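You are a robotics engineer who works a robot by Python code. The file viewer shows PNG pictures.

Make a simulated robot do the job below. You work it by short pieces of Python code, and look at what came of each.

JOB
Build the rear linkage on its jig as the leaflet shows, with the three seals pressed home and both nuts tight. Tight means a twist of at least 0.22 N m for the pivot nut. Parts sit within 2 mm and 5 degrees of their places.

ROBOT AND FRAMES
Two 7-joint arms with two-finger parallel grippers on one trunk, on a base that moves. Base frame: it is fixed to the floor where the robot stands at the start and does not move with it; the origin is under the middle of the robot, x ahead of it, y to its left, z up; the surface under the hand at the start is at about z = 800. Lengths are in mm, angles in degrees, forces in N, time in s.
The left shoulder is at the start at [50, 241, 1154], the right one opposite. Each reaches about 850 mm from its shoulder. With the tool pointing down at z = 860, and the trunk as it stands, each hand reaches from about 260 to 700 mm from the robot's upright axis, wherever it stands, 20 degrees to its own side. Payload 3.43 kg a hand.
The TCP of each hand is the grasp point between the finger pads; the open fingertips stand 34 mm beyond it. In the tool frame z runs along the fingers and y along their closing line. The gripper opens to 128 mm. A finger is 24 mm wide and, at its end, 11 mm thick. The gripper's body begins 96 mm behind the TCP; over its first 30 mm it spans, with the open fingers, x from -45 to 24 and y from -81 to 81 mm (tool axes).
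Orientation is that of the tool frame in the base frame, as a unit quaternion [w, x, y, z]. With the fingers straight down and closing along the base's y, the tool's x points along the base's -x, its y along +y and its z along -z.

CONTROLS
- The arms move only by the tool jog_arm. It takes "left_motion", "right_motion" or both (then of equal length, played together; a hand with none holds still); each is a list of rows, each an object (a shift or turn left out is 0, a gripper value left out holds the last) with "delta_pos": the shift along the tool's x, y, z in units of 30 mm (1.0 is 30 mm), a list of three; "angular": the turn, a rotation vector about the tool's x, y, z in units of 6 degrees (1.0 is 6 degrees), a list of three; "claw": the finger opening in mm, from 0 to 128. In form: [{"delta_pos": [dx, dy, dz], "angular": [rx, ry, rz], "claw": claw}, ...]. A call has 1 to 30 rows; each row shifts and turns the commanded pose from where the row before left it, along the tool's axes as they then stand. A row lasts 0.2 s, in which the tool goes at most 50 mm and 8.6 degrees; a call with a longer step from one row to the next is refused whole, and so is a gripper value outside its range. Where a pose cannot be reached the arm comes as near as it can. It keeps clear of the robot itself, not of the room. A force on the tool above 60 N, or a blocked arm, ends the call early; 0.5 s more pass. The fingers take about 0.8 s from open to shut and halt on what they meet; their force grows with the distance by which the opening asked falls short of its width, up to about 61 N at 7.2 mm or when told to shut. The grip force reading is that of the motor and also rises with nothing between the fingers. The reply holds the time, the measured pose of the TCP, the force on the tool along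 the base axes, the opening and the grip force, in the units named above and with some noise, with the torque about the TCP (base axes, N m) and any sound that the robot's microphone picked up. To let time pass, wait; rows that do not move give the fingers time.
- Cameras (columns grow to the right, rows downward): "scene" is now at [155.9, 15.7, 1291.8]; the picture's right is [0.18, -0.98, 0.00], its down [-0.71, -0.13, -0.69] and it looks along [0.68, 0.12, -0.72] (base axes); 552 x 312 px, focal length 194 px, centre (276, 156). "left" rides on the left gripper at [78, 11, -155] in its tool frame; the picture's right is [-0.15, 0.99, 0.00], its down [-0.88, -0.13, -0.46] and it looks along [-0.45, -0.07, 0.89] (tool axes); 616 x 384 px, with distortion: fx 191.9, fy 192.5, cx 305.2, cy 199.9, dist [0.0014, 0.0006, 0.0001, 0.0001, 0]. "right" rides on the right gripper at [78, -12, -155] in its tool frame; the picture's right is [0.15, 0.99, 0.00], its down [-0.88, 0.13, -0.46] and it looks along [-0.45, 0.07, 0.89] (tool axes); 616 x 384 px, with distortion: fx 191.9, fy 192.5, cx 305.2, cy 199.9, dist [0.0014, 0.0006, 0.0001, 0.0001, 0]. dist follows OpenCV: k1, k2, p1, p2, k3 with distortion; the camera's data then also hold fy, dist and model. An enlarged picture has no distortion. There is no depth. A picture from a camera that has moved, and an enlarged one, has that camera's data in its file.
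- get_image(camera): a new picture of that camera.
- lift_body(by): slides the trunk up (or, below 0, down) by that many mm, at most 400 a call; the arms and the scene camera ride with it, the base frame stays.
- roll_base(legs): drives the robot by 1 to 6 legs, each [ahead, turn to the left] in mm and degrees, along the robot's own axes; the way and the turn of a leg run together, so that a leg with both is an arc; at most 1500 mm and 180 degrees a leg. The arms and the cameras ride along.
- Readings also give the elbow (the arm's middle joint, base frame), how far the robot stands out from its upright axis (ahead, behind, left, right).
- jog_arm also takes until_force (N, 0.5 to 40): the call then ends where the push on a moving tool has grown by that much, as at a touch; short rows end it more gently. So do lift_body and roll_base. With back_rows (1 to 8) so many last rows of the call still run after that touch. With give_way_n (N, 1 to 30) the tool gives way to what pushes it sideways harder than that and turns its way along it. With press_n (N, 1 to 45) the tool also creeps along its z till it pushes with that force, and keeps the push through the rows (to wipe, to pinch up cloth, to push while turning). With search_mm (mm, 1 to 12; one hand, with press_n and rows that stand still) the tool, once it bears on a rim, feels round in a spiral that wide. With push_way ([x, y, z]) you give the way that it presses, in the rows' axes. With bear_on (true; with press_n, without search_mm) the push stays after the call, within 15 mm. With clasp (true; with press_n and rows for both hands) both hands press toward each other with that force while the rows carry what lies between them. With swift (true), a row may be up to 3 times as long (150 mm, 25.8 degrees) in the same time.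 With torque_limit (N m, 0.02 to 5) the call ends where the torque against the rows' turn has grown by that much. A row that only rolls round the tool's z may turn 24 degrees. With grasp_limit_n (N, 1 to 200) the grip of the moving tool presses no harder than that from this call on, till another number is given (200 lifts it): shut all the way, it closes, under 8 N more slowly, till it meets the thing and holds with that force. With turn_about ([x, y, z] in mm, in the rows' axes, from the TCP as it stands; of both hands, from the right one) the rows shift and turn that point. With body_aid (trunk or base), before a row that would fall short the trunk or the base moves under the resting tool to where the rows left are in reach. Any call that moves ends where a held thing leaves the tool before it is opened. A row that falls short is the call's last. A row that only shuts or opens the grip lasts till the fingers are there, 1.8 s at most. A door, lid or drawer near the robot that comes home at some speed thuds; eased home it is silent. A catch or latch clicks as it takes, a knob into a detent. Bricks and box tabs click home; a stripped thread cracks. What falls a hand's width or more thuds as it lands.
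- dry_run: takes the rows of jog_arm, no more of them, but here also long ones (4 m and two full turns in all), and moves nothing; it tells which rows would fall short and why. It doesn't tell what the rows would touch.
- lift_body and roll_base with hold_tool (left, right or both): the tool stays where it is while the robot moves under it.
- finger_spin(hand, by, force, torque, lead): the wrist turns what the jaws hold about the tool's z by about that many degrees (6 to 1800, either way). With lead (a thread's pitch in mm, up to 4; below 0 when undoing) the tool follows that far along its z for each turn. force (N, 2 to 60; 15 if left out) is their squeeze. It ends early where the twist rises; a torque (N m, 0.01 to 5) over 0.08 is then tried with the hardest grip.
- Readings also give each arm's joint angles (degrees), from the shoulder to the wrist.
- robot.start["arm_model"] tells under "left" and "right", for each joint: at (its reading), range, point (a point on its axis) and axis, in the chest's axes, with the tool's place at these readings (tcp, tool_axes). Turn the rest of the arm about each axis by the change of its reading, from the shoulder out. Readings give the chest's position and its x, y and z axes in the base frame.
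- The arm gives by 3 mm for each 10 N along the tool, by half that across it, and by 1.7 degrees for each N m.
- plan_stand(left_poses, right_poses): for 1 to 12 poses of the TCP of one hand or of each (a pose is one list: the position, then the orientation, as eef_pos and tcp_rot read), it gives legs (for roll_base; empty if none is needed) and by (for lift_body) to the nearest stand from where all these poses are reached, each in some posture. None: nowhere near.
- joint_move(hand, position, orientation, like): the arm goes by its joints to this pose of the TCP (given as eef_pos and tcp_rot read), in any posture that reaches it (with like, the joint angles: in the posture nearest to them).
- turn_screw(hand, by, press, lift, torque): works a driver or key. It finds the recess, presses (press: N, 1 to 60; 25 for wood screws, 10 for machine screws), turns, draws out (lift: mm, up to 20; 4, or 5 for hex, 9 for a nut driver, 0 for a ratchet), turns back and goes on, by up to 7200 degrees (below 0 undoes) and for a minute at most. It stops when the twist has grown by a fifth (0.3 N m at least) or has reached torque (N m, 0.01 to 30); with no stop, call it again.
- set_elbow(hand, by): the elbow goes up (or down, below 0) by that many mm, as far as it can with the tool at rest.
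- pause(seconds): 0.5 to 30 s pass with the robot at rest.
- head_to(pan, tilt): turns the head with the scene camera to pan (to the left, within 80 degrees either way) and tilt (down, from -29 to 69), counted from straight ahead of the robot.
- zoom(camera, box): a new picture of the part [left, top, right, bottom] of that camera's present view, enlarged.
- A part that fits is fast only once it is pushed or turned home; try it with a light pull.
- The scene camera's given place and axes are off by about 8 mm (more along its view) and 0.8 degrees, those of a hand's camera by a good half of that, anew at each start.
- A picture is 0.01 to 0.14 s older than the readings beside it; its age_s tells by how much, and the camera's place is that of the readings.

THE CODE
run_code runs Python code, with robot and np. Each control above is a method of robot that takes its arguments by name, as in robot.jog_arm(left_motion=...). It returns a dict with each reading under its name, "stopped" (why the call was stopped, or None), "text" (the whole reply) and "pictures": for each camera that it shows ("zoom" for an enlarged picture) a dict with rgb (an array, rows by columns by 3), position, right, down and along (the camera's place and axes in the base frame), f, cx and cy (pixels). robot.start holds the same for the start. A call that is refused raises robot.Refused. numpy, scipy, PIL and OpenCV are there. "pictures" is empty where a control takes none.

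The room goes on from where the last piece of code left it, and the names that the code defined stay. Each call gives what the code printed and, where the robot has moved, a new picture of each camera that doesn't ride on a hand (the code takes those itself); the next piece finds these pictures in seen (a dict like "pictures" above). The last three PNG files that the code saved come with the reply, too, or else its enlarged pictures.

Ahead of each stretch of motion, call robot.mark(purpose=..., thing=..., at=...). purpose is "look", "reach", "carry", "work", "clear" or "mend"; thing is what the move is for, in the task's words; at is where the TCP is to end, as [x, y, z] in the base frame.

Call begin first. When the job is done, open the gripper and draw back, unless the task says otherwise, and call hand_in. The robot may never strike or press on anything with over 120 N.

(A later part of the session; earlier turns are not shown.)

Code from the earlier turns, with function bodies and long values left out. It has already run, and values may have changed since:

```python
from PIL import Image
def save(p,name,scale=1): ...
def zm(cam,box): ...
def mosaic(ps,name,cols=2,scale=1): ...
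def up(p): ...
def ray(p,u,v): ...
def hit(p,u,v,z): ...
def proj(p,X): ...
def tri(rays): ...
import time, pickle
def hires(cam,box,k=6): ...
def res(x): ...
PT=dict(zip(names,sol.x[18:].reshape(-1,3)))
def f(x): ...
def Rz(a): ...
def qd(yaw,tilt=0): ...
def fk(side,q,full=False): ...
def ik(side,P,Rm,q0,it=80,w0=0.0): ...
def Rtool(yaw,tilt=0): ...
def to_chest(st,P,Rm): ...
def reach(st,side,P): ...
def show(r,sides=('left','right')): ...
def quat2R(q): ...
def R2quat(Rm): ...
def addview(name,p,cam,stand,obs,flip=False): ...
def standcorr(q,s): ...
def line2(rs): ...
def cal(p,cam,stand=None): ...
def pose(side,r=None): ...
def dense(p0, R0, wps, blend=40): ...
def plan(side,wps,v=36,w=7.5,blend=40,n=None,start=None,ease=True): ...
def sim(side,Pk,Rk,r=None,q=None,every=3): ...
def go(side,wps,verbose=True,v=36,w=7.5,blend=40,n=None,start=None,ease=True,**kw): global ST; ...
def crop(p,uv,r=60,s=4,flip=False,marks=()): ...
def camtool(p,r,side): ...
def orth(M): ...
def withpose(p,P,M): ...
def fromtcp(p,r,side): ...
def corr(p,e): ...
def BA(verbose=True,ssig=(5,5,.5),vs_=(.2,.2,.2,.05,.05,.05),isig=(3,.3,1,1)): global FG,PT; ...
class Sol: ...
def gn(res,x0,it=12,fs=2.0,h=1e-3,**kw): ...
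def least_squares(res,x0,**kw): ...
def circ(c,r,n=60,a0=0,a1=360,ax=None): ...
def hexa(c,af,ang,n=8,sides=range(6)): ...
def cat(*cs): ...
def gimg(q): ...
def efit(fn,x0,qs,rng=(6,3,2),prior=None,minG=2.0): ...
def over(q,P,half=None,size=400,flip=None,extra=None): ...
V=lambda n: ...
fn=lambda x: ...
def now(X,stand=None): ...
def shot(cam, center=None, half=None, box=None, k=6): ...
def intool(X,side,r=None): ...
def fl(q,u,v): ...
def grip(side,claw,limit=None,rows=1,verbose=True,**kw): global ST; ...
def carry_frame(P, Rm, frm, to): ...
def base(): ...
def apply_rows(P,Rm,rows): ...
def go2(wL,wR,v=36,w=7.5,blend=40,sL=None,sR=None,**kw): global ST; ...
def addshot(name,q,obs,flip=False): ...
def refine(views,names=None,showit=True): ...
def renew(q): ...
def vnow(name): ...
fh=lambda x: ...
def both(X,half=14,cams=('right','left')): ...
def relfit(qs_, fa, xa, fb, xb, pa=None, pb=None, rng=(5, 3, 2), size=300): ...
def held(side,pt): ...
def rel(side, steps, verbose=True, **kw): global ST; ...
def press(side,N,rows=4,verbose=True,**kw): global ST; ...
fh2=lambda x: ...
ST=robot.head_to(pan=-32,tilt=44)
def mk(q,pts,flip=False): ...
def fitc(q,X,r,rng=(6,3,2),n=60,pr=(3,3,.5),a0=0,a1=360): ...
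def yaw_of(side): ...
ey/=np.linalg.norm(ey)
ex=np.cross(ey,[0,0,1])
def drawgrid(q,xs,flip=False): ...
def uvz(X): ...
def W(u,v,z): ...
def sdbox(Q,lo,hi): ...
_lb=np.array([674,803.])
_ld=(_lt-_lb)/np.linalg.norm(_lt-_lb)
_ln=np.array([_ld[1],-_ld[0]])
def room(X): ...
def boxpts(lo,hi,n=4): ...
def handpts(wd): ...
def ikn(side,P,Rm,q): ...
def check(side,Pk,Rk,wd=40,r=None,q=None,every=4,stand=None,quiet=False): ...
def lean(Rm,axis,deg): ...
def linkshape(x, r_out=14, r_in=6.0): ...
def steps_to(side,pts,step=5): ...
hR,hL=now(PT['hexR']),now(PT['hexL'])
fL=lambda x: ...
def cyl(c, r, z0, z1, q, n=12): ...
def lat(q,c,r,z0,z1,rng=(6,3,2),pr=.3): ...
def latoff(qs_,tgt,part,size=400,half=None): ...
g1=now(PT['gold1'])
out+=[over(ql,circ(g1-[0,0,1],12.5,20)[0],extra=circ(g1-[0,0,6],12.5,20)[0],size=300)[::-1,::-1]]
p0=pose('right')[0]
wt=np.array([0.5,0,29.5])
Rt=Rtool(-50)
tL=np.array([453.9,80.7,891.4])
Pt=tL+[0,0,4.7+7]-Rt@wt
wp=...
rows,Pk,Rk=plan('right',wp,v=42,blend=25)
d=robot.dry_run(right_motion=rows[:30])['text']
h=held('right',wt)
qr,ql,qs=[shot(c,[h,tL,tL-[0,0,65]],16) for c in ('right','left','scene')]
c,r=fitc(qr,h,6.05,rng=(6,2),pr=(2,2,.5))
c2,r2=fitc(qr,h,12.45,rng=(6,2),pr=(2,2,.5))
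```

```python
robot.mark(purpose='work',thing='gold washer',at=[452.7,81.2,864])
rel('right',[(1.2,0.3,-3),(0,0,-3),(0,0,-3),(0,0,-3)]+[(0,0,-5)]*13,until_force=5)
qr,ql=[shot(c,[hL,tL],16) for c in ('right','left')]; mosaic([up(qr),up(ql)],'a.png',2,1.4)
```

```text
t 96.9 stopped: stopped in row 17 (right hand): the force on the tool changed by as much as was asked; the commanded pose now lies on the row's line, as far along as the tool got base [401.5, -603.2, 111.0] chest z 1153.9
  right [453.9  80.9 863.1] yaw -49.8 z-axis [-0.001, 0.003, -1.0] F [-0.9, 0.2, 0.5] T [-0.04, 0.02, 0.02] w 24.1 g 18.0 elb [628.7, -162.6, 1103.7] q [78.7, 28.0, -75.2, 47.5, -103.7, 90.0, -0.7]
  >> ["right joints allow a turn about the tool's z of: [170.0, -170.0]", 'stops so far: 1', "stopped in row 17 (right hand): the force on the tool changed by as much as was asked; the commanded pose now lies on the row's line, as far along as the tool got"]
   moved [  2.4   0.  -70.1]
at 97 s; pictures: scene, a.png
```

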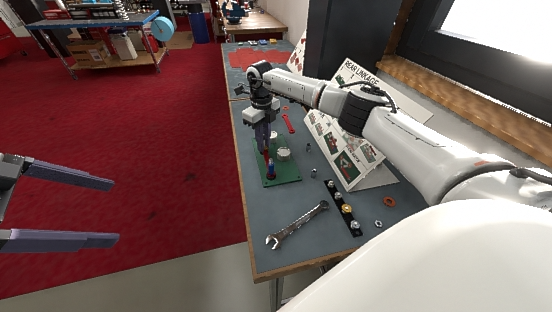

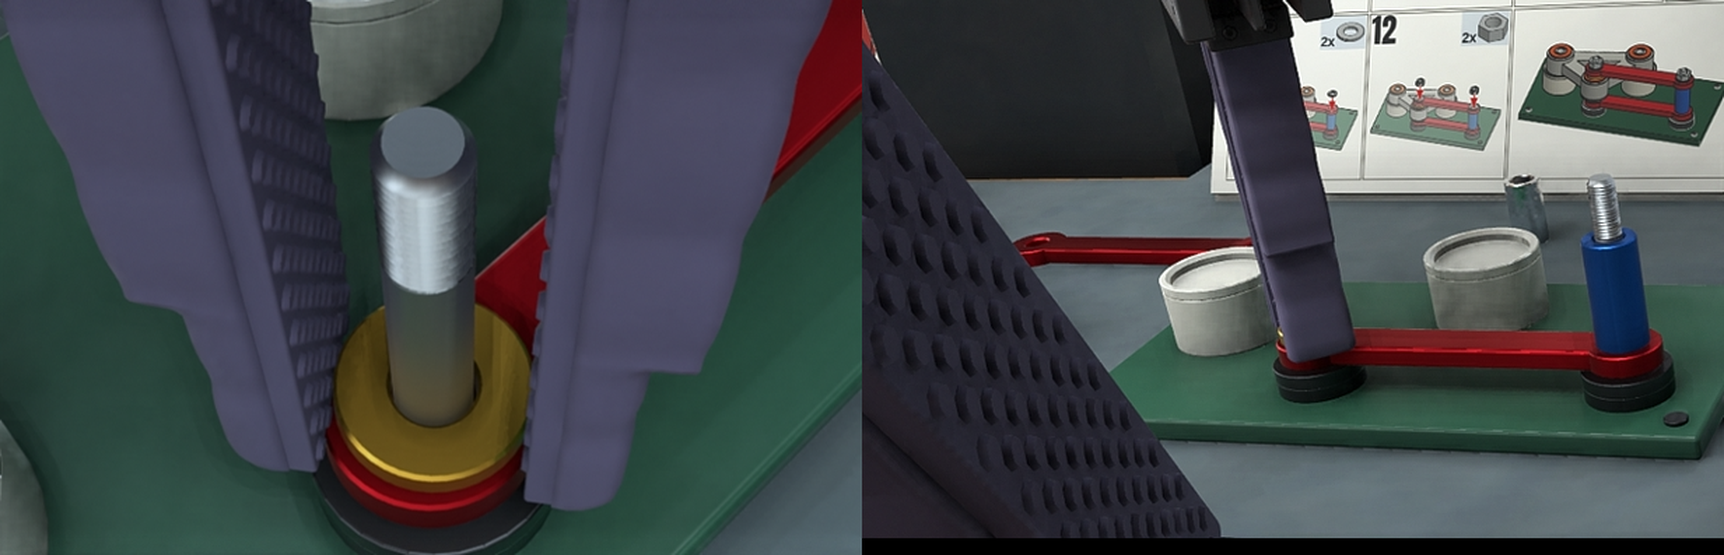

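```python
q=V('R2'); PP={}
for n,uv,z,r in [('nut2',(302,116),808.6,5),('bear3',(226,238),818.5,11.8),('seal3',(602,389),806.5,15.3),('bear2',(857,257),818.5,11.8)]:
    c=hit(q,*fl(q,*uv),z); c2,r2=fitc(q,c,r,rng=(3,2),pr=(2,2,1)); PP[n]=c2; print(n,c,c2,'r %.1f'%r2,'uv',uvz(c2))
fhx=lambda x:hexa([x[0],x[1],808.6],x[2],x[3]); best=[]
for a0 in range(0,60,10):
    x=efit(fhx,[*PP['nut2'][:2],17,a0],[q],rng=(4,2),prior=[2,2,.3,20]); best.append((efit.info,x))
for b in best: print(b)
mosaic([over(q,fhx(b[1])[0],size=300) for b in best],'a.png',6)
print(robot.plan_stand(right_poses=[[962,277,870]+qd(0)])['text']); print(robot.plan_stand(right_poses=[[792,-204,836]+qd(0),[454,80,900]+qd(0)],left_poses=[[653,455,850]+qd(0),[454,80,900]+qd(0)])['text'])
```

```text
nut2 [959.55 269.09 808.6 ] [960.17 269.9  808.6 ] r 4.6 uv [971.96 223.78 808.6 ]
bear3 [902.55 233.43 818.5 ] [902.96 234.56 818.5 ] r 12.3 uv [913.13 191.2  818.5 ]
seal3 [908.46  75.96 806.5 ] [908.72  76.47 806.5 ] r 16.0 uv [911.33  33.02 806.5 ]
bear2 [985.1  17.2 818.5] [985.71  16.67 818.5 ] r 11.1 uv [985.39 -30.39 818.5 ]
('n 42 med 0.39', array([960.4 , 270.36,  17.12,  -6.51]))
('n 45 med 0.57', array([960.14, 270.52,  17.02,  21.76]))
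('n 45 med 0.45', array([960.12, 270.55,  16.99,  29.68]))
('n 44 med 0.29', array([960.28, 270.67,  16.68,  36.82]))
('n 44 med 0.37', array([960.33, 270.46,  16.77,  39.55]))
('n 47 med 0.72', array([960.53, 270.06,  17.36,  47.02]))
legs: [[0.0, -5.2], [828.4, 0.0], [0.0, -9.8]]
by: -200.0
legs: [[675.0, 0.0], [0.0, -90.0]]
by: -100.0
at 97 s; pictures: scene, a.png
```

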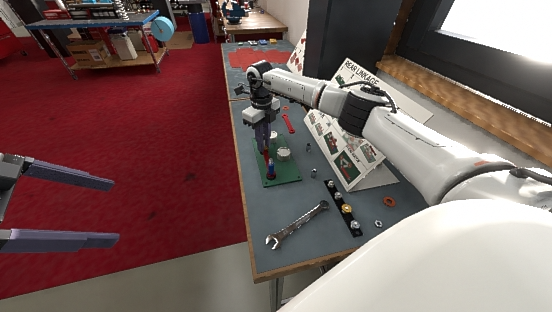

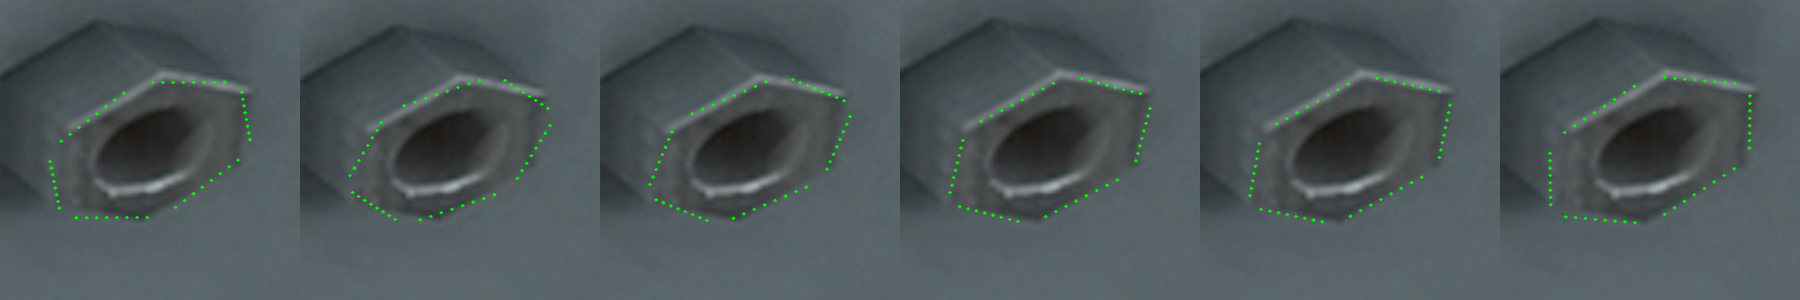

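```python
PP['nut2']=np.array([960.3,270.6,808.6])
def grasp_pose(c,yaw,t,zlow=801.3,off=0.0):
    # lowest fingertip corner at zlow, lying `off` mm to the lean side of the part's centre
    Rm=Rtool(yaw,t); cor=np.array([-11.6*np.sign(t),0,34]) if abs(t)>1e-6 else np.array([0,0,34.])
    ld=np.sign(t)*np.array([np.cos(np.radians(yaw)),np.sin(np.radians(yaw)),0])
    return np.array([c[0],c[1],zlow])+off*ld-Rm@cor,Rm
print([(t,np.round((boxpts([-11.6,0,34],[11.6,0,34],2)@Rtool(0,t).T)[[0,-1]],1).tolist()) for t in (25,-25)])
def evalpose(st,P,Rm,wd=40,q0=None):
    C=np.array([st[0],st[1],st[3]]); A=Rz(st[2]).as_matrix()
    q=np.array([90,100,-90,50,-90,90,0.]) if q0 is None else q0
    q,e=ikn('right',A.T@(P-C),A.T@Rm,q); J=fk('right',q,True)[2]@A.T+C; t=np.linspace(0,1,12)[:,None]
    parts={n:(X@Rm.T+P,0) for n,X in handpts(wd).items()}; parts['fore']=(J[3]+(J[5]-J[3])*t,48); parts['upper']=(J[1]+(J[3]-J[1])*t,66)
    w=min((float(d.min()-rad),n,o) for n,(X,rad) in parts.items() for o,d in room(X).items() if not (n=='fing' and o=='bench'))
    return e,w,q,J
def handclear(P,Rm,wd=40):
    return min((float(d.min()),n,o) for n,X in handpts(wd).items() for o,d in room(X@Rm.T+P).items() if not (n=='fing' and o=='bench'))
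for n in PP:
    res_=[]
    for yaw in ([38+60*k for k in range(-3,3)] if n=='nut2' else range(-180,180,15)):
        for t in (0.01,10,15,20,25,30,35,40):
            P,Rm=grasp_pose(PP[n],yaw,t,802 if 'bear' not in n else 806,4)
            c=min(handclear(P,Rm),handclear(P+[0,0,25],Rm)); res_.append((round(c[0]),yaw,t,c[1:]))
    print(n); 
    for t in (0.01,10,15,20,25,30,35,40): print('  ',sorted([r for r in res_ if r[2]==t],reverse=True)[:3])
    res_=[]
    for yaw in ([38+60*k for k in range(-3,3)] if n=='nut2' else range(-180,180,15)):
        for t in (-15,-25,-35):
            P,Rm=grasp_pose(PP[n],yaw,t,802 if 'bear' not in n else 806,4)
            c=min(handclear(P,Rm),handclear(P+[0,0,25],Rm)); res_.append((round(c[0]),yaw,t,c[1:]))
    for t in (-15,-25,-35): print('  ',sorted([r for r in res_ if r[2]==t],reverse=True)[:3])
```

```text
[(25, [[-3.9, 0.0, -35.7], [-24.9, 0.0, -25.9]]), (-25, [[24.9, 0.0, -25.9], [3.9, 0.0, -35.7]])]
nut2
   [(-16, 98, 0.01, ('body', 'sill')), (-16, 38, 0.01, ('body', 'sill')), (-22, -22, 0.01, ('cam', 'col'))]
   [(-17, -22, 10, ('wrist', 'sill')), (-18, -142, 10, ('cam', 'col')), (-27, 158, 10, ('body', 'col'))]
   [(-16, -82, 15, ('body', 'sill')), (-17, -142, 15, ('cam', 'sill')), (-24, -22, 15, ('body', 'wall'))]
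   [(-10, -142, 20, ('cam', 'sill')), (-17, -82, 20, ('wrist', 'sill')), (-36, -22, 20, ('body', 'wall'))]
   [(-14, -142, 25, ('cam', 'sill')), (-16, -82, 25, ('body', 'sill')), (-42, 158, 25, ('body', 'col'))]
   [(-1, -142, 30, ('wrist', 'leaf')), (-16, -82, 30, ('wrist', 'sill')), (-47, 158, 30, ('wrist', 'col'))]
   [(-4, -142, 35, ('wrist', 'leaf')), (-13, -82, 35, ('wrist', 'sill')), (-57, 158, 35, ('wrist', 'col'))]
   [(-3, -142, 40, ('wrist', 'rib')), (-17, -82, 40, ('wrist', 'sill')), (-64, 158, 40, ('wrist', 'col'))]
   [(-4, 38, -15, ('body', 'col')), (-16, 98, -15, ('body', 'sill')), (-39, -22, -15, ('cam', 'col'))]
   [(-3, 38, -25, ('cam', 'rib')), (-17, 98, -25, ('cam', 'sill')), (-52, -22, -25, ('cam', 'col'))]
   [(-4, 38, -35, ('wrist', 'leaf')), (-13, 98, -35, ('wrist', 'sill')), (-57, -22, -35, ('wrist', 'col'))]
bear3
   [(18, 105, 0.01, ('body', 'sill')), (17, 90, 0.01, ('body', 'rib')), (10, 75, 0.01, ('cam', 'leaf'))]
   [(7, -90, 10, ('cam', 'col')), (5, 120, 10, ('body', 'col')), (4, 75, 10, ('wrist', 'col'))]
   [(14, -90, 15, ('body', 'rib')), (11, -75, 15, ('body', 'sill')), (3, -105, 15, ('body', 'rib'))]
   [(15, -90, 20, ('body', 'rib')), (8, -75, 20, ('body', 'sill')), (1, -105, 20, ('body', 'rib'))]
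   [(15, -90, 25, ('body', 'rib')), (6, -75, 25, ('body', 'sill')), (1, -105, 25, ('body', 'rib'))]
   [(14, -90, 30, ('body', 'rib')), (7, -75, 30, ('body', 'sill')), (-2, -105, 30, ('wrist', 'leaf'))]
   [(15, -90, 35, ('body', 'rib')), (7, -75, 35, ('body', 'sill')), (-1, -105, 35, ('wrist', 'leaf'))]
   [(17, -90, 40, ('body', 'rib')), (6, -75, 40, ('body', 'sill')), (-4, -105, 40, ('wrist', 'leaf'))]
   [(14, 90, -15, ('body', 'rib')), (11, 105, -15, ('body', 'sill')), (5, 75, -15, ('body', 'rib'))]
   [(14, 90, -25, ('body', 'rib')), (6, 105, -25, ('body', 'sill')), (3, 75, -25, ('body', 'rib'))]
   [(16, 90, -35, ('body', 'rib')), (7, 105, -35, ('body', 'sill')), (-1, 75, -35, ('wrist', 'leaf'))]
seal3
   [(26, 90, 0.01, ('body', 'sill')), (25, -90, 0.01, ('body', 'sill')), (20, 105, 0.01, ('body', 'sill'))]
   [(26, 105, 10, ('body', 'sill')), (26, -90, 10, ('body', 'sill')), (25, -105, 10, ('wrist', 'leaf'))]
   [(27, -90, 15, ('body', 'sill')), (24, 105, 15, ('wrist', 'leaf')), (23, 90, 15, ('body', 'sill'))]
   [(28, -90, 20, ('body', 'sill')), (23, 90, 20, ('body', 'sill')), (17, 105, 20, ('wrist', 'leaf'))]
   [(27, -90, 25, ('body', 'rib')), (19, 90, 25, ('body', 'rib')), (10, 105, 25, ('wrist', 'leaf'))]
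   [(16, -90, 30, ('body', 'rib')), (15, 90, 30, ('body', 'rib')), (10, -75, 30, ('body', 'sill'))]
   [(11, 90, 35, ('body', 'rib')), (9, -75, 35, ('body', 'sill')), (6, -90, 35, ('body', 'rib'))]
   [(10, 90, 40, ('body', 'rib')), (9, -75, 40, ('body', 'sill')), (2, -90, 40, ('body', 'rib'))]
   [(26, 90, -15, ('body', 'sill')), (23, -90, -15, ('body', 'sill')), (18, -75, -15, ('cam', 'rib'))]
   [(28, 90, -25, ('body', 'sill')), (23, -90, -25, ('body', 'sill')), (10, 105, -25, ('body', 'sill'))]
   [(18, -90, -35, ('body', 'rib')), (11, 90, -35, ('body', 'rib')), (9, 105, -35, ('body', 'sill'))]
bear2
   [(-9, 0, 0.01, ('body', 'sill')), (-15, 105, 0.01, ('body', 'sill')), (-15, 90, 0.01, ('body', 'sill'))]
   [(-16, 0, 10, ('body', 'sill')), (-17, 120, 10, ('body', 'sill')), (-17, 105, 10, ('body', 'sill'))]
   [(-13, -165, 15, ('cam', 'sill')), (-13, -180, 15, ('cam', 'sill')), (-14, 165, 15, ('cam', 'wall'))]
   [(-14, 165, 20, ('cam', 'sill')), (-14, 150, 20, ('cam', 'sill')), (-14, 135, 20, ('cam', 'sill'))]
   [(-16, 165, 25, ('cam', 'sill')), (-16, 150, 25, ('cam', 'sill')), (-16, 135, 25, ('cam', 'sill'))]
   [(-4, -165, 30, ('wrist', 'leaf')), (-4, -180, 30, ('wrist', 'leaf')), (-6, 165, 30, ('cam', 'sill'))]
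   [(-2, 150, 35, ('wrist', 'leaf')), (-3, 165, 35, ('wrist', 'leaf')), (-3, -135, 35, ('cam', 'sill'))]
   [(0, -120, 40, ('cam', 'sill')), (-2, 135, 40, ('wrist', 'leaf')), (-3, 120, 40, ('cam', 'sill'))]
   [(4, 0, -15, ('body', 'sill')), (-4, 15, -15, ('body', 'sill')), (-4, -15, -15, ('body', 'sill'))]
   [(-1, 0, -25, ('cam', 'leaf')), (-1, -30, -25, ('body', 'sill')), (-2, 30, -25, ('cam', 'rib'))]
   [(0, 60, -35, ('body', 'sill')), (-2, 45, -35, ('wrist', 'leaf')), (-2, -30, -35, ('wrist', 'leaf'))]
at 97 s; pictures: none, as the robot has not moved
```

```python
q=V('R2')
def hitv(q,uv,v):
    o,d=ray(q,*uv); return uvz(o+d*(v-o@ey)/(d@ey))
for b,t in (((840,662),(217,662)),((230,410),(0,370))):
    B=uvz(hit(q,*fl(q,*b),803)); print('rib',B,hitv(q,fl(q,*t),B[1]))
print('leaf top back corner',hitv(q,fl(q,128,521),-182),'front',hitv(q,fl(q,88,541),-182))
print('column foot',[uvz(hit(q,*fl(q,*uv),800.3)) for uv in ((0,287),(305,15))])
def search(st,n,yaws,ts):
    out=[]
    for yaw in yaws:
        for t in ts:
            P,Rm=grasp_pose(PP[n],yaw,t,802 if 'bear' not in n else 806,0)
            if min(handclear(P,Rm,36),handclear(P+[0,0,15],Rm,36))[0]<10: continue
            e,w,qq,J=evalpose(st,P,Rm,36)
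            if e<1 and qq[3]>25 and abs(qq[5])<110: out.append((round(w[0]),yaw,t,w[1:],np.round(qq).astype(int).tolist()))
    return sorted(out,reverse=True)
t0=time.time()
for st in [(500,-595,115,1155),(550,-595,115,1155),(600,-595,115,1155),(600,-595,130,1155),(650,-595,125,1155),(550,-595,115,1080),(600,-595,120,1080)]:
    print(st)
    for n in PP: print('  ',n,search(st,n,range(-120,-80,5),(15,30,40,50,55,60,65))[:2])
print(time.time()-t0)
```

```text
rib [856.85 -98.67 803.  ] [808.37 -98.67 971.3 ]
rib [859.79 152.88 803.  ] [841.69 152.88 861.58]
leaf top back corner [ 826.37 -182.   1063.78] front [ 823.73 -182.   1065.16]
column foot [array([870.47, 278.03, 800.3 ]), array([1019.13,  277.17,  800.3 ])]
(500, -595, 115, 1155)
   nut2 [(23, -100, 65, ('cam', 'sill'), [34, 63, -45, 46, -164, 10, 66]), (15, -100, 60, ('fore', 'leaf'), [60, 67, -91, 44, -151, 8, 78])]
   bear3 [(28, -85, 50, ('fing', 'rib'), [72, 74, -101, 56, -74, 13, -3]), (27, -85, 65, ('fing', 'rib'), [42, 75, -74, 61, -69, -7, -15])]
   seal3 [(27, -85, 15, ('body', 'sill'), [82, 83, -98, 70, -87, 60, 7]), (26, -90, 15, ('fore', 'leaf'), [82, 83, -98, 71, -89, 60, 14])]
   bear2 [(13, -120, 50, ('body', 'rib'), [85, 106, -119, 109, -164, 49, 101]), (12, -115, 50, ('cam', 'sill'), [90, 109, -123, 109, -164, 44, 94])]
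(550, -595, 115, 1155)
   nut2 [(24, -105, 60, ('cam', 'sill'), [66, 65, -98, 54, -163, 24, 96]), (23, -100, 65, ('cam', 'sill'), [22, 50, -8, 55, -164, 22, 37])]
   bear3 [(28, -90, 50, ('fing', 'rib'), [74, 72, -101, 66, -125, 20, 52]), (24, -90, 55, ('fore', 'sill'), [69, 74, -99, 69, -149, 17, 75])]
   seal3 [(27, -85, 15, ('body', 'sill'), [82, 81, -97, 77, -92, 60, 17]), (26, -90, 15, ('fore', 'leaf'), [82, 81, -97, 77, -94, 61, 23])]
   bear2 [(13, -120, 50, ('body', 'rib'), [75, 100, -111, 115, -164, 58, 108])]
(600, -595, 115, 1155)
   nut2 [(19, -110, 50, ('body', 'rib'), [73, 59, -99, 52, -136, 36, 74]), (17, -110, 55, ('upper', 'sill'), [71, 60, -99, 56, -149, 36, 87])]
   bear3 [(19, -85, 40, ('body', 'rib'), [77, 66, -98, 60, -100, 32, 24]), (19, -85, 30, ('body', 'rib'), [79, 58, -96, 44, -87, 46, 8])]
   seal3 [(27, -85, 15, ('body', 'sill'), [82, 78, -97, 81, -96, 62, 26]), (26, -90, 15, ('fore', 'leaf'), [82, 78, -97, 82, -98, 63, 32])]
   bear2 [(2, -120, 50, ('fore', 'sill'), [76, 94, -111, 118, -164, 67, 112])]
(600, -595, 130, 1155)
   nut2 [(19, -105, 55, ('cam', 'sill'), [71, 86, -108, 69, -157, 28, 101]), (19, -110, 50, ('body', 'rib'), [71, 84, -104, 66, -140, 33, 86])]
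   bear3 [(24, -95, 50, ('wrist', 'leaf'), [76, 92, -109, 82, -149, 28, 84]), (23, -95, 55, ('fore', 'sill'), [114, 94, -147, 84, -164, 29, 96])]
   seal3 [(27, -85, 15, ('body', 'sill'), [83, 104, -101, 90, -95, 58, 24]), (26, -90, 15, ('fore', 'leaf'), [82, 103, -101, 91, -96, 59, 30])]
   bear2 []
(650, -595, 125, 1155)
   nut2 [(14, -110, 50, ('fore', 'sill'), [72, 73, -100, 66, -143, 41, 86]), (9, -110, 60, ('fore', 'sill'), [72, 73, -108, 71, -164, 44, 110])]
   bear3 [(19, -85, 30, ('body', 'rib'), [79, 74, -98, 61, -95, 44, 23]), (14, -90, 40, ('body', 'rib'), [77, 79, -100, 74, -119, 36, 51])]
   seal3 [(22, -90, 15, ('upper', 'window'), [82, 91, -98, 92, -101, 62, 40]), (21, -95, 15, ('fore', 'leaf'), [81, 90, -98, 92, -102, 63, 47])]
   bear2 [(13, -120, 50, ('body', 'rib'), [3, 105, -53, 125, -164, 68, 136])]
(550, -595, 115, 1080)
   nut2 [(11, -110, 50, ('upper', 'sill'), [80, 67, -95, 55, -127, 39, 58]), (5, -105, 50, ('upper', 'sill'), [80, 69, -96, 56, -121, 35, 49])]
   bear3 [(19, -85, 30, ('body', 'rib'), [86, 62, -92, 42, -87, 55, 0]), (14, -90, 30, ('body', 'rib'), [86, 62, -92, 44, -92, 56, 9])]
   seal3 [(-14, -105, 15, ('upper', 'sill'), [89, 82, -91, 81, -99, 76, 40]), (-14, -110, 15, ('upper', 'sill'), [89, 81, -91, 81, -101, 77, 46])]
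   bear2 [(-18, -120, 50, ('fore', 'sill'), [84, 107, -104, 121, -152, 63, 91]), (-22, -115, 50, ('fore', 'sill'), [86, 111, -106, 121, -152, 57, 86])]
(600, -595, 120, 1080)
   nut2 [(-5, -110, 65, ('upper', 'sill'), [98, 72, -132, 75, -164, 42, 111]), (-6, -100, 65, ('upper', 'sill'), [10, 61, -3, 75, -164, 37, 51])]
   bear3 [(-4, -95, 30, ('upper', 'sill'), [87, 70, -93, 58, -102, 58, 28]), (-6, -90, 30, ('upper', 'sill'), [87, 70, -93, 57, -98, 56, 20])]
   seal3 [(-16, -90, 30, ('upper', 'sill'), [87, 99, -95, 105, -111, 59, 42]), (-16, -95, 30, ('upper', 'sill'), [87, 98, -94, 105, -114, 62, 50])]
   bear2 [(-28, -120, 50, ('fore', 'sill'), [84, 110, -105, 127, -154, 70, 97]), (-33, -115, 50, ('fore', 'sill'), [86, 114, -107, 127, -155, 64, 91])]
82.81884336471558
at 97 s; pictures: none, as the robot has not moved
```

```python
def room(X):
    Q=uvz(X); uz=Q[...,[0,2]]-_lb
    Lq=np.stack([uz@_ld,Q[...,1],uz@_ln],-1)
    d=dict(leaf=sdbox(Lq,[0,-183,-1],[304,240,4]),wall=sdbox(Q,[1043,-2000,0],[1400,2000,1020]),sill=sdbox(Q,[1016,-2000,996],[1200,270,1028]),
      window=sdbox(Q,[1140,-2000,1000],[1400,2000,2500]),col=np.minimum(sdbox(Q,[720,278,0],[1200,700,2500]),sdbox(Q,[1040,245,1000],[1200,700,2500])),bench=sdbox(Q,[350,-348,770],[1027,500,800]))
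    rib=np.maximum(np.maximum(Q[...,0]-(860-(Q[...,2]-803)*0.29),-(uz@_ln)),Q[...,2]-1030)
    d['rib']=np.maximum(rib,np.minimum(np.abs(Q[...,1]+98),np.abs(Q[...,1]-153))-3)
    return d
def handpts(wd,sy=-1):
    h=max(64,wd/2+17)
    return dict(fing=np.vstack([boxpts([-12,s*wd/2,-96],[12,s*(wd/2+13),30],4) for s in(-1,1)]),
      body=np.vstack([boxpts([-24,-h,-120],[24,h,-96],5),boxpts([-27,-64,-153],[27,64,-120],5),boxpts([-47,-25,-145],[-24,25,-100],3)]),
      cam=np.vstack([boxpts([64,13*sy-17,-190],[105,13*sy+17,-147],4),boxpts([35,13*sy-6,-200],[80,13*sy+6,-165],3)]),
      wrist=np.vstack([circ([0,0,z],r,12)[0] for z,r in ((-160,36),(-185,36),(-210,46),(-236,55),(-262,46),(-278,20))]))
def search(st,n,opts):
    out=[]
    for yaw,t in opts:
        P,Rm=grasp_pose(PP[n],yaw,t,802 if 'bear' not in n else 806,0)
        if min(handclear(P,Rm,36),handclear(P+[0,0,15],Rm,36))[0]<12: continue
        e,w,qq,J=evalpose(st,P,Rm,36)
        if e<1 and qq[3]>28 and 28<qq[5]<110 and qq[4]>-150: out.append((round(w[0]),yaw,t,w[1:],np.round(qq).astype(int).tolist()))
    return sorted(out,reverse=True)
OPT=dict(nut2=[(y,t) for y in range(-140,-99,5) for t in (25,30,35,40,45,50)],bear3=[(y,t) for y in (-95,-87) for t in (15,20,25,30,35,40)],seal3=[(y,t) for y in (-87,) for t in (.01,10,15,20)],bear2=[(y,t) for y in (-10,3,15) for t in (-10,-14)])
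for st in [(540,-595,115,1155),(540,-595,130,1155),(580,-595,120,1155),(580,-595,135,1155),(620,-595,125,1155),(620,-595,140,1155),(580,-595,125,1200)]:
    print(st)
    for n in PP: print('  ',n,search(st,n,OPT[n])[:2])
print('here',[ (n,search((401.5,-603,111,1155),n,OPT[n])[:2]) for n in ('bear2','seal3')])
```

```text
(540, -595, 115, 1155)
   nut2 [(19, -110, 50, ('fore', 'leaf'), [72, 61, -99, 45, -126, 28, 63]), (11, -110, 45, ('fore', 'leaf'), [74, 58, -99, 38, -110, 31, 45])]
   bear3 [(25, -87, 40, ('body', 'rib'), [76, 68, -99, 53, -89, 30, 11]), (24, -87, 35, ('body', 'rib'), [77, 64, -97, 46, -83, 38, 4])]
   seal3 [(27, -87, 20, ('wrist', 'leaf'), [82, 86, -99, 82, -96, 54, 22]), (27, -87, 15, ('wrist', 'leaf'), [82, 82, -97, 76, -92, 60, 18])]
   bear2 [(17, 3, -14, ('body', 'sill'), [80, 84, -95, 75, -101, 79, -74])]
(540, -595, 130, 1155)
   nut2 [(16, -110, 40, ('fore', 'leaf'), [72, 82, -103, 47, -96, 31, 39]), (8, -115, 45, ('fore', 'leaf'), [71, 83, -103, 53, -117, 31, 65])]
   bear3 [(24, -87, 35, ('body', 'rib'), [77, 90, -104, 59, -78, 32, 5]), (24, -87, 30, ('body', 'rib'), [77, 86, -102, 52, -75, 40, 0])]
   seal3 [(27, -87, 20, ('wrist', 'leaf'), [84, 111, -104, 89, -94, 51, 18]), (27, -87, 15, ('wrist', 'leaf'), [84, 107, -103, 83, -90, 57, 14])]
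   bear2 [(17, 3, -14, ('body', 'sill'), [79, 108, -99, 82, -98, 74, -76])]
(580, -595, 120, 1155)
   nut2 [(30, -105, 45, ('body', 'wall'), [74, 69, -100, 51, -116, 30, 52]), (29, -110, 45, ('fing', 'col'), [74, 67, -99, 51, -121, 34, 60])]
   bear3 [(25, -87, 40, ('body', 'rib'), [77, 76, -100, 64, -100, 30, 26]), (24, -87, 35, ('body', 'rib'), [78, 72, -99, 57, -92, 37, 17])]
   seal3 [(27, -87, 20, ('wrist', 'leaf'), [82, 92, -99, 89, -100, 55, 29]), (27, -87, 15, ('wrist', 'leaf'), [82, 88, -98, 84, -95, 60, 25])]
   bear2 [(17, 3, -14, ('body', 'sill'), [80, 90, -95, 83, -101, 80, -68])]
(580, -595, 135, 1155)
   nut2 [(29, -110, 45, ('fing', 'col'), [72, 91, -106, 62, -121, 28, 69]), (27, -105, 40, ('body', 'wall'), [73, 91, -106, 56, -98, 28, 42])]
   bear3 [(24, -87, 35, ('body', 'rib'), [80, 97, -107, 67, -87, 32, 16]), (24, -87, 30, ('body', 'rib'), [79, 94, -104, 61, -82, 39, 9])]
   seal3 [(27, -87, 20, ('wrist', 'leaf'), [85, 117, -105, 95, -98, 52, 24]), (27, -87, 15, ('wrist', 'leaf'), [85, 113, -104, 90, -93, 57, 20])]
   bear2 [(17, 3, -14, ('body', 'sill'), [80, 115, -101, 88, -99, 74, -71])]
(620, -595, 125, 1155)
   nut2 [(30, -105, 45, ('body', 'wall'), [74, 76, -100, 61, -125, 33, 64]), (29, -105, 50, ('fore', 'sill'), [72, 77, -101, 65, -139, 32, 79])]
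   bear3 [(25, -87, 40, ('body', 'rib'), [77, 82, -101, 71, -109, 31, 38]), (24, -87, 35, ('body', 'rib'), [78, 79, -100, 66, -100, 37, 28])]
   seal3 [(27, -87, 20, ('wrist', 'leaf'), [81, 97, -100, 96, -103, 55, 36]), (27, -87, 15, ('wrist', 'leaf'), [82, 94, -99, 90, -98, 60, 31])]
   bear2 [(17, 3, -14, ('body', 'sill'), [79, 96, -96, 90, -102, 80, -62])]
(620, -595, 140, 1155)
   nut2 [(29, -110, 45, ('fing', 'col'), [74, 97, -109, 69, -128, 31, 77]), (28, -110, 50, ('body', 'rib'), [76, 98, -114, 72, -144, 31, 94])]
   bear3 [(24, -87, 35, ('body', 'rib'), [81, 103, -108, 73, -95, 32, 25]), (24, -87, 30, ('body', 'rib'), [81, 100, -106, 68, -88, 39, 18])]
   seal3 [(27, -87, 20, ('wrist', 'leaf'), [86, 122, -106, 100, -101, 53, 29]), (27, -87, 15, ('wrist', 'leaf'), [85, 119, -104, 95, -96, 58, 26])]
   bear2 [(17, 3, -14, ('body', 'sill'), [80, 120, -102, 94, -100, 75, -66])]
(580, -595, 125, 1200)
   nut2 [(27, -110, 40, ('fing', 'col'), [69, 68, -103, 42, -103, 30, 49]), (23, -110, 35, ('body', 'sill'), [69, 64, -101, 32, -88, 35, 32])]
   bear3 [(24, -87, 35, ('body', 'rib'), [72, 77, -103, 57, -86, 28, 16]), (24, -87, 30, ('body', 'rib'), [73, 73, -101, 49, -79, 36, 8])]
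   seal3 [(27, -87, 20, ('wrist', 'leaf'), [77, 97, -105, 89, -99, 44, 30]), (27, -87, 15, ('wrist', 'leaf'), [77, 93, -104, 83, -93, 50, 25])]
   bear2 [(17, 3, -14, ('body', 'sill'), [74, 96, -101, 83, -99, 69, -67])]
here [('bear2', [(13, 3, -14, ('fore', 'leaf'), [78, 73, -94, 39, -94, 74, -103])]), ('seal3', [(13, -87, 20, ('fore', 'leaf'), [80, 79, -99, 53, -76, 54, -11]), (5, -87, 15, ('fore', 'leaf'), [80, 73, -97, 44, -76, 62, -14])])]
at 97 s; pictures: none, as the robot has not moved
```

```python
D=(600,-600,127,1205)
GR=dict(nut2=(-107,42,802),bear3=(-87.3,30,806),seal3=(-87.3,10,801.5),bear2=(2.7,-13,806))
STG=dict(nut2=np.array([415,-135,0.]),bear3=np.array([470,-125,0.]),seal3=np.array([535,-125,0.]))
def trip(n):
    yaw,t,zl=GR[n]; Pg,Rg=grasp_pose(PP[n],yaw,t,zl,0); vg=Pg@ey; ug=Pg@ex
    Rc=Rtool(-87.3,t) if n!='bear2' else Rg
    uc=dict(nut2=925,bear3=918,seal3=918,bear2=965)[n]
    if n=='nut2': down=[(W(uc,vg-60,1125),Rc),(W(uc,vg-40,905),Rc),(Pg+W(-14,-12,32),Rg)]
    elif n=='bear2': down=[(W(uc,vg,1125),Rc),(W(uc,vg,900),Rc),(Pg+W(-6,0,32),Rg)]
    else: down=[(W(uc,vg-(30 if n=='bear3' else 0),1125),Rc),(Pg+W(0,0,32),Rg)]
    return Pg,Rg,down
q=np.array([90,70,-90,90,-90,90,0.])
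for n in GR:
    Pg,Rg,down=trip(n); print(n,Pg)
    t=GR[n][1]; Rs=Rtool(-60,t if n!='bear2' else 0)
    start=(np.array([480,-120,900.]),Rs)
    wp=[([560,-80,1060],None),([760,0,1135],None)]+down+[(Pg,Rg)]
    rows,Pk,Rk=plan('right',wp,start=start,v=42); print(len(rows)); check('right',Pk,Rk,wd=36,stand=D,q=q,every=6)
for n in STG:
    for yaw in (-90,-60,-30):
        P,Rm=grasp_pose(STG[n],yaw,GR[n][1],802); e,w,qq,J=evalpose(D,P,Rm,q0=q); print(n,yaw,round(e,1),w,np.round(qq),np.round(J[3]))
```

```text
nut2 [956.17 257.09 835.03]
26
   0 [ 489. -116.  918.] q [  70.   53.  -95.  134. -155.   85.   94.] err 0.0 elbow [ 835. -121. 1135.]
   6 [ 637.  -49. 1089.] q [ 103.   93.  -87.  141. -113.   76.   57.] err 0.0 elbow [1008. -225. 1207.]
   12 [ 828.   85. 1131.] q [ 116.  106.  -90.  110. -104.   77.   22.] err 0.0 elbow [1041. -281. 1176.]
   18 [ 916.  206. 1007.] q [  92.   96.  -96.   81. -107.   47.   27.] err 0.0 elbow [1017. -237. 1202.]
   24 [951. 252. 847.] q [  62.   74.  -91.   52. -117.   31.   58.] err 0.0 elbow [ 942. -166. 1155.]
   25 [956. 257. 835.] q [  60.   72.  -91.   47. -114.   28.   54.] err 0.0 elbow [ 932. -161. 1146.]
  near: {('fore', 'leaf'): (20.3, 0), ('upper', 'leaf'): (2.5, 0), ('body', 'sill'): (24.3, 21), ('wrist', 'leaf'): (21.8, 23), ('fing', 'bench'): (4.7, 25), ('fing', 'col'): (29.1, 25)}
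bear3 [903.29 227.61 841.24]
24
   0 [ 489. -116.  918.] q [  77.   52.  -94.  128. -135.   82.   88.] err 0.0 elbow [ 828. -115. 1158.]
   6 [ 636.  -49. 1089.] q [ 107.   86.  -88.  132. -100.   86.   53.] err 0.0 elbow [ 983. -197. 1219.]
   12 [ 825.   86. 1131.] q [118.  97. -90. 100. -99.  89.  20.] err 0.0 elbow [1020. -241. 1197.]
   18 [ 907.  212. 1007.] q [ 94.  86. -93.  67. -99.  62.  17.] err 0.0 elbow [ 985. -198. 1207.]
   23 [903. 228. 841.] q [ 65.  75. -91.  51. -86.  37.  13.] err 0.0 elbow [ 942. -165. 1162.]
  near: {('upper', 'leaf'): (25.8, 0), ('body', 'leaf'): (20.1, 20), ('fing', 'bench'): (9.3, 23), ('body', 'rib'): (24.1, 23), ('wrist', 'leaf'): (28.3, 22)}
seal3 [908.46  81.99 837.  ]
23
   0 [ 489. -116.  917.] q [  83.   48.  -92.  113. -107.   82.   73.] err 0.0 elbow [ 805. -109. 1178.]
   6 [ 630.  -52. 1086.] q [108.  73. -88. 114. -85.  98.  49.] err 0.0 elbow [ 932. -157. 1239.]
   12 [ 841.   43. 1130.] q [119.  90. -90.  91. -93. 110.  21.] err 0.0 elbow [ 999. -214. 1215.]
   18 [911.  82. 959.] q [ 94.  96. -96.  84. -94.  79.  22.] err 0.0 elbow [1019. -240. 1202.]
   22 [908.  82. 837.] q [ 67.  90. -94.  78. -88.  55.  23.] err 0.0 elbow [1001. -216. 1197.]
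  near: {('body', 'leaf'): (18.6, 19), ('fing', 'bench'): (5.4, 22), ('wrist', 'leaf'): (26.9, 22)}
bear2 [989.37  16.84 841.74]
27
   0 [ 489. -116.  918.] q [ 84.  45. -92. 104. -95.  85.  66.] err 0.0 elbow [ 788. -106. 1181.]
   6 [ 636.  -50. 1088.] q [107.  68. -89. 105. -79. 105.  45.] err 0.0 elbow [ 910. -144. 1244.]
   12 [ 820.    5. 1132.] q [ 159.   81. -138.   91.  -83.  115.   -5.] err 0.0 elbow [ 984. -204. 1256.]
   13 [ 844.    6. 1131.] q [ 168.   81. -147.   89.  -84.  115.  -16.] err 3.8 elbow [ 988. -208. 1258.]
   14 [ 867.    8. 1130.] q [ 170.   84. -147.   88.  -89.  115.  -26.] err 20.5 elbow [ 994. -211. 1243.]
   15 [ 891.   10. 1129.] q [ 170.   85. -147.   85.  -93.  115.  -38.] err 30.4 elbow [ 994. -211. 1240.]
   16 [ 914.   12. 1128.] q [ 170.   86. -147.   81.  -97.  115.  -50.] err 38.0 elbow [ 995. -211. 1237.]
   17 [ 937.   13. 1125.] q [ 170.   86. -147.   78. -100.  115.  -62.] err 42.8 elbow [ 995. -212. 1234.]
   18 [ 953.   15. 1118.] q [ 170.   87. -147.   76. -104.  115.  -72.] err 44.2 elbow [ 997. -212. 1227.]
   24 [977.  16. 883.] q [  78.   99.  -97.   88. -100.   76.  -64.] err 0.0 elbow [1027. -252. 1209.]
   26 [989.  17. 842.] q [ 66.  96. -95.  83. -97.  67. -65.] err 0.0 elbow [1019. -240. 1209.]
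  near: {('cam', 'leaf'): (1.7, 23), ('body', 'sill'): (14.0, 26), ('fing', 'bench'): (9.8, 26), ('wrist', 'sill'): (27.9, 26)}
nut2 -90 0.0 (77.89418314886723, 'body', 'bench') [  64.   19.  -98.  103. -153.  105.  123.] [ 666. -153. 1070.]
nut2 -60 0.0 (15.899026744211469, 'upper', 'leaf') [  64.   35. -101.  117. -164.   85.  102.] [ 748. -129. 1084.]
nut2 -30 0.0 (-38.69013566981316, 'upper', 'leaf') [  58.   51.  -94.  120. -162.   54.   68.] [ 840. -136. 1093.]
bear3 -90 0.0 (33.74779505191381, 'upper', 'leaf') [  68.   34.  -96.  112. -141.   95.  120.] [ 737. -124. 1100.]
bear3 -60 0.0 (-15.909432350549906, 'upper', 'leaf') [  66.   46.  -96.  121. -148.   78.   92.] [ 804. -123. 1108.]
bear3 -30 0.0 (-0.3207218185593774, 'upper', 'leaf') [  65.   57.  -95.  121. -141.   56.   55.] [ 861. -131. 1126.]
seal3 -90 0.0 (7.308914914767385, 'upper', 'leaf') [  72.   51.  -95.  114. -118.   80.  104.] [ 824. -118. 1139.]
seal3 -60 0.0 (11.406654160784441, 'upper', 'leaf') [  72.   54.  -95.  115. -118.   74.   73.] [ 842. -121. 1143.]
seal3 -30 0.0 (17.941164903514178, 'upper', 'leaf') [  72.   57.  -95.  115. -114.   68.   39.] [ 856. -124. 1147.]
at 97 s; pictures: none, as the robot has not moved
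```

```python
for st in [(401.5,-603,111,1205),(401.5,-603,111,1228),(401.5,-603,100,1205),(401.5,-603,120,1205)]:
    print(st)
    for n,opts in (('bear2',[(y,t) for y in (-10,3) for t in (-10,-14)]),('seal3',[(y,t) for y in (-87,-80) for t in (10,15,20,25)])): print('  ',n,search(st,n,opts)[:3])
for D in [(565,-600,127,1200),(580,-600,130,1215)]:
    print(D)
    for n in ('nut2','bear3'): print('  ',n,search(D,n,OPT[n])[:3])
    for n,c in (('nut2',(392,-130,0)),('bear3',(455,-130,0)),('seal3',(520,-135,0))):
        for yaw in (-105,-90):
            P,Rm=grasp_pose(c,yaw,GR[n][1],802); e,w,qq,J=evalpose(D,P,Rm,q0=q); print('   stage',n,yaw,round(e,1),w,np.round(qq),np.round(J[3]))
```

```text
(401.5, -603, 111, 1205)
   bear2 [(17, 3, -14, ('body', 'sill'), [71, 69, -96, 32, -87, 67, -106])]
   seal3 [(26, -80, 25, ('fore', 'leaf'), [73, 78, -103, 51, -60, 41, -28]), (21, -80, 20, ('fore', 'leaf'), [73, 74, -102, 44, -62, 49, -27]), (20, -87, 25, ('fore', 'leaf'), [73, 79, -103, 55, -68, 39, -14])]
(401.5, -603, 111, 1228)
   bear2 []
   seal3 [(26, -80, 25, ('fore', 'leaf'), [69, 76, -104, 48, -54, 39, -31]), (21, -80, 20, ('fore', 'leaf'), [69, 71, -103, 40, -57, 47, -31]), (20, -87, 25, ('fore', 'leaf'), [70, 77, -105, 52, -63, 36, -17])]
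(401.5, -603, 100, 1205)
   bear2 []
   seal3 [(15, -80, 25, ('fore', 'leaf'), [73, 58, -98, 38, -65, 47, -28]), (13, -87, 25, ('fore', 'leaf'), [74, 60, -98, 43, -72, 45, -15]), (4, -87, 20, ('fore', 'leaf'), [74, 53, -97, 31, -71, 53, -19])]
(401.5, -603, 120, 1205)
   bear2 [(17, 3, -14, ('body', 'sill'), [67, 84, -100, 41, -79, 62, -105])]
   seal3 [(26, -80, 25, ('fore', 'leaf'), [77, 92, -114, 56, -51, 38, -33]), (23, -80, 20, ('fore', 'leaf'), [73, 88, -109, 50, -54, 45, -31]), (20, -87, 25, ('fore', 'leaf'), [76, 93, -113, 60, -60, 35, -18])]
(565, -600, 127, 1200)
   nut2 [(8, -115, 45, ('fore', 'leaf'), [66, 71, -104, 45, -119, 28, 70]), (8, -115, 40, ('fore', 'leaf'), [67, 69, -103, 38, -101, 31, 51]), (7, -115, 50, ('fore', 'leaf'), [64, 73, -104, 51, -137, 28, 89])]
   bear3 [(24, -87, 30, ('body', 'rib'), [71, 76, -102, 46, -72, 35, 2]), (24, -87, 25, ('body', 'rib'), [71, 70, -100, 35, -68, 44, -5]), (16, -95, 25, ('body', 'rib'), [72, 70, -100, 38, -76, 44, 10])]
   stage nut2 -105 0.0 (77.89418314886723, 'body', 'bench') [  66.   15.  -97.   95. -145.  110.  134.] [ 608. -159. 1071.]
   stage nut2 -90 0.0 (77.89418314886723, 'body', 'bench') [  64.   21.  -98.  105. -153.  105.  123.] [ 643. -147. 1068.]
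   stage bear3 -105 0.0 (72.34403999774372, 'upper', 'leaf') [  68.   31.  -96.  110. -135.  102.  133.] [ 690. -124. 1097.]
   stage bear3 -90 0.0 (47.57656566733962, 'upper', 'leaf') [  67.   37.  -96.  117. -141.   96.  121.] [ 719. -122. 1097.]
   stage seal3 -105 0.0 (11.300036824876656, 'upper', 'leaf') [  72.   53.  -95.  117. -117.   83.  120.] [ 800. -120. 1137.]
   stage seal3 -90 0.0 (9.601847523832703, 'upper', 'leaf') [  72.   55.  -95.  119. -119.   81.  105.] [ 809. -122. 1138.]
(580, -600, 130, 1215)
   nut2 [(20, -110, 35, ('fore', 'leaf'), [64, 69, -104, 31, -78, 31, 29]), (11, -115, 40, ('fore', 'leaf'), [65, 71, -105, 41, -102, 29, 57]), (10, -115, 35, ('fore', 'leaf'), [65, 67, -104, 30, -84, 33, 38])]
   bear3 [(24, -87, 30, ('body', 'rib'), [69, 79, -105, 49, -71, 32, 4]), (24, -87, 25, ('body', 'rib'), [69, 74, -102, 39, -66, 40, -3]), (16, -95, 25, ('body', 'rib'), [70, 74, -102, 42, -75, 41, 13])]
   stage nut2 -105 0.0 (77.89418314886723, 'body', 'bench') [  64.   15.  -97.   93. -145.  109.  135.] [ 605. -158. 1079.]
   stage nut2 -90 0.0 (77.89418314886723, 'body', 'bench') [  62.   22.  -98.  103. -154.  104.  125.] [ 640. -145. 1076.]
   stage bear3 -105 0.0 (79.31858122236147, 'upper', 'leaf') [  67.   32.  -96.  109. -136.  101.  135.] [ 686. -120. 1104.]
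   stage bear3 -90 0.0 (55.158788988229844, 'upper', 'leaf') [  65.   37.  -97.  115. -143.   96.  123.] [ 714. -117. 1105.]
   stage seal3 -105 0.0 (21.207500065859662, 'upper', 'leaf') [  70.   54.  -95.  116. -119.   82.  122.] [ 796. -111. 1146.]
   stage seal3 -90 0.0 (19.737494689372667, 'upper', 'leaf') [  70.   56.  -95.  118. -121.   79.  107.] [ 804. -112. 1148.]
at 97 s; pictures: none, as the robot has not moved
```

```python
b2p=now(PP['bear2']); Pg,Rg=grasp_pose(b2p,2.7,-12,807,3); print(Pg,uvz(Pg))
S3=(401.5,-603.2,111,1194)
p0=pose('right')[0]+[0,0,40]
Rc=Rtool(2.7,-8)
wp=[([p0[0],p0[1],945],None,None,30),([660,-175,970],Rtool(-25),38),([800,-245,945],Rtool(0)),(W(968,-275,880),Rc),(W(970,-120,868),Rc),(Pg+W(-6,-6,26),Rg)]
rows,Pk,Rk=plan('right',wp,start=(p0,pose('right')[1]),v=42,blend=40); print(len(rows)); qq=check('right',Pk,Rk,wd=38,stand=S3,every=3)
check('right',[Pg+[0,0,10],Pg],[Rg]*2,wd=38,stand=S3,q=qq)
```

```text
[988.28  16.17 842.67] [987.93 -31.   842.67]
25
   0 [454.  81. 918.] q [ 83.  29. -82.  48. -98.  89.  -0.] err 0.0 elbow [ 632. -162. 1162.]
   3 [511.  10. 952.] q [ 89.  49. -89.  81. -91.  90.   6.] err 0.0 elbow [ 737. -188. 1189.]
   6 [587. -84. 961.] q [ 90.  71. -90. 109. -90.  90.   3.] err 0.0 elbow [ 833. -256. 1195.]
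   9 [ 666. -175.  967.] q [ 92.  95. -90. 128. -89.  92. -11.] err 0.0 elbow [ 900. -363. 1194.]
   12 [ 772. -231.  950.] q [ 89. 119. -91. 131. -91.  88. -52.] err 0.0 elbow [ 918. -493. 1195.]
   15 [ 886. -237.  914.] q [ 84. 126. -96. 117. -96.  79. -78.] err 0.0 elbow [ 913. -529. 1210.]
   18 [ 979. -194.  877.] q [ 76. 116. -99.  95. -94.  68. -91.] err 0.0 elbow [ 918. -474. 1219.]
   21 [976. -73. 869.] q [ 71.  93. -91.  69. -90.  71. -95.] err 0.0 elbow [ 898. -357. 1193.]
   24 [983.  10. 869.] q [  74.   74.  -90.   41.  -93.   74. -103.] err 0.0 elbow [ 847. -273. 1165.]
  near: {('body', 'sill'): (13.6, 24), ('cam', 'leaf'): (17.5, 20)}
   0 [988.  16. 853.] q [  72.   70.  -90.   33.  -91.   72. -107.] err 0.0 elbow [ 832. -258. 1155.]
   1 [988.  16. 843.] q [  70.   69.  -90.   31.  -89.   70. -108.] err 0.0 elbow [ 828. -255. 1150.]
  near: {('fing', 'bench'): (10.8, 1), ('body', 'wall'): (29.9, 1), ('body', 'sill'): (12.2, 0), ('wrist', 'sill'): (26.1, 0), ('fore', 'leaf'): (17.8, 1)}
at 97 s; pictures: none, as the robot has not moved
```

```python
robot.mark(purpose='clear',thing='gold washer',at=[454,81,903])
grip('right',38,verbose=False)
ST=robot.lift_body(by=40); show(ST,('right',))
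qr=shot('right',[hL,tL],16); Image.fromarray(up(qr)).save('a.png')
p0=pose('right')[0]; wp[0]=([p0[0],p0[1],945],None,None,30)
rows,Pk,Rk=plan('right',wp,v=42,blend=40); d=robot.dry_run(right_motion=rows[:30])['text']; print(d)
if d=='every row is in reach':
    robot.mark(purpose='reach',thing='second bearing',at=list(Pg))
    go('right',wp,v=42,blend=40)
    qr=shot('right',[b2p,b2p-[0,0,18]],25); qs=shot('scene',[now(PT['leafTR']),b2p,pose('right')[0]+[0,-150,260]],20)
    mosaic([up(qr),qs],'b.png')
```

```text
t 98.5 stopped: None base [401.5, -603.2, 111.0] chest z 1194.2
  right [454.9  80.2 903.6] yaw -49.8 z-axis [0.0, 0.0, -1.0] F [0.7, -0.6, -0.1] T [0.0, 0.0, 0.03] w 38.2 g 0.1 elb [628.3, -164.0, 1143.6] q [78.7, 27.9, -75.3, 47.3, -103.7, 90.0, -0.9]
  >> ['stops so far: 1']
every row is in reach
t 104.1 stopped: None base [401.5, -603.2, 111.0] chest z 1195.8
  right [981.    9.4 870.3] yaw 2.4 z-axis [0.209, 0.006, -0.978] F [-0.7, 0.8, 0.1] T [-0.01, 0.03, 0.0] w 38.2 g 0.1 elb [849.0, -272.1, 1163.7] q [71.6, 74.5, -86.1, 41.8, -95.0, 74.5, -101.9]
  >> ["right joints allow a turn about the tool's z of: [270.0, -70.0]", 'stops so far: 1']
   err [-1.58 -0.49  1.63] [-0.14 -0.06 -0.29]
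at 104 s; pictures: scene, a.png, b.png
```

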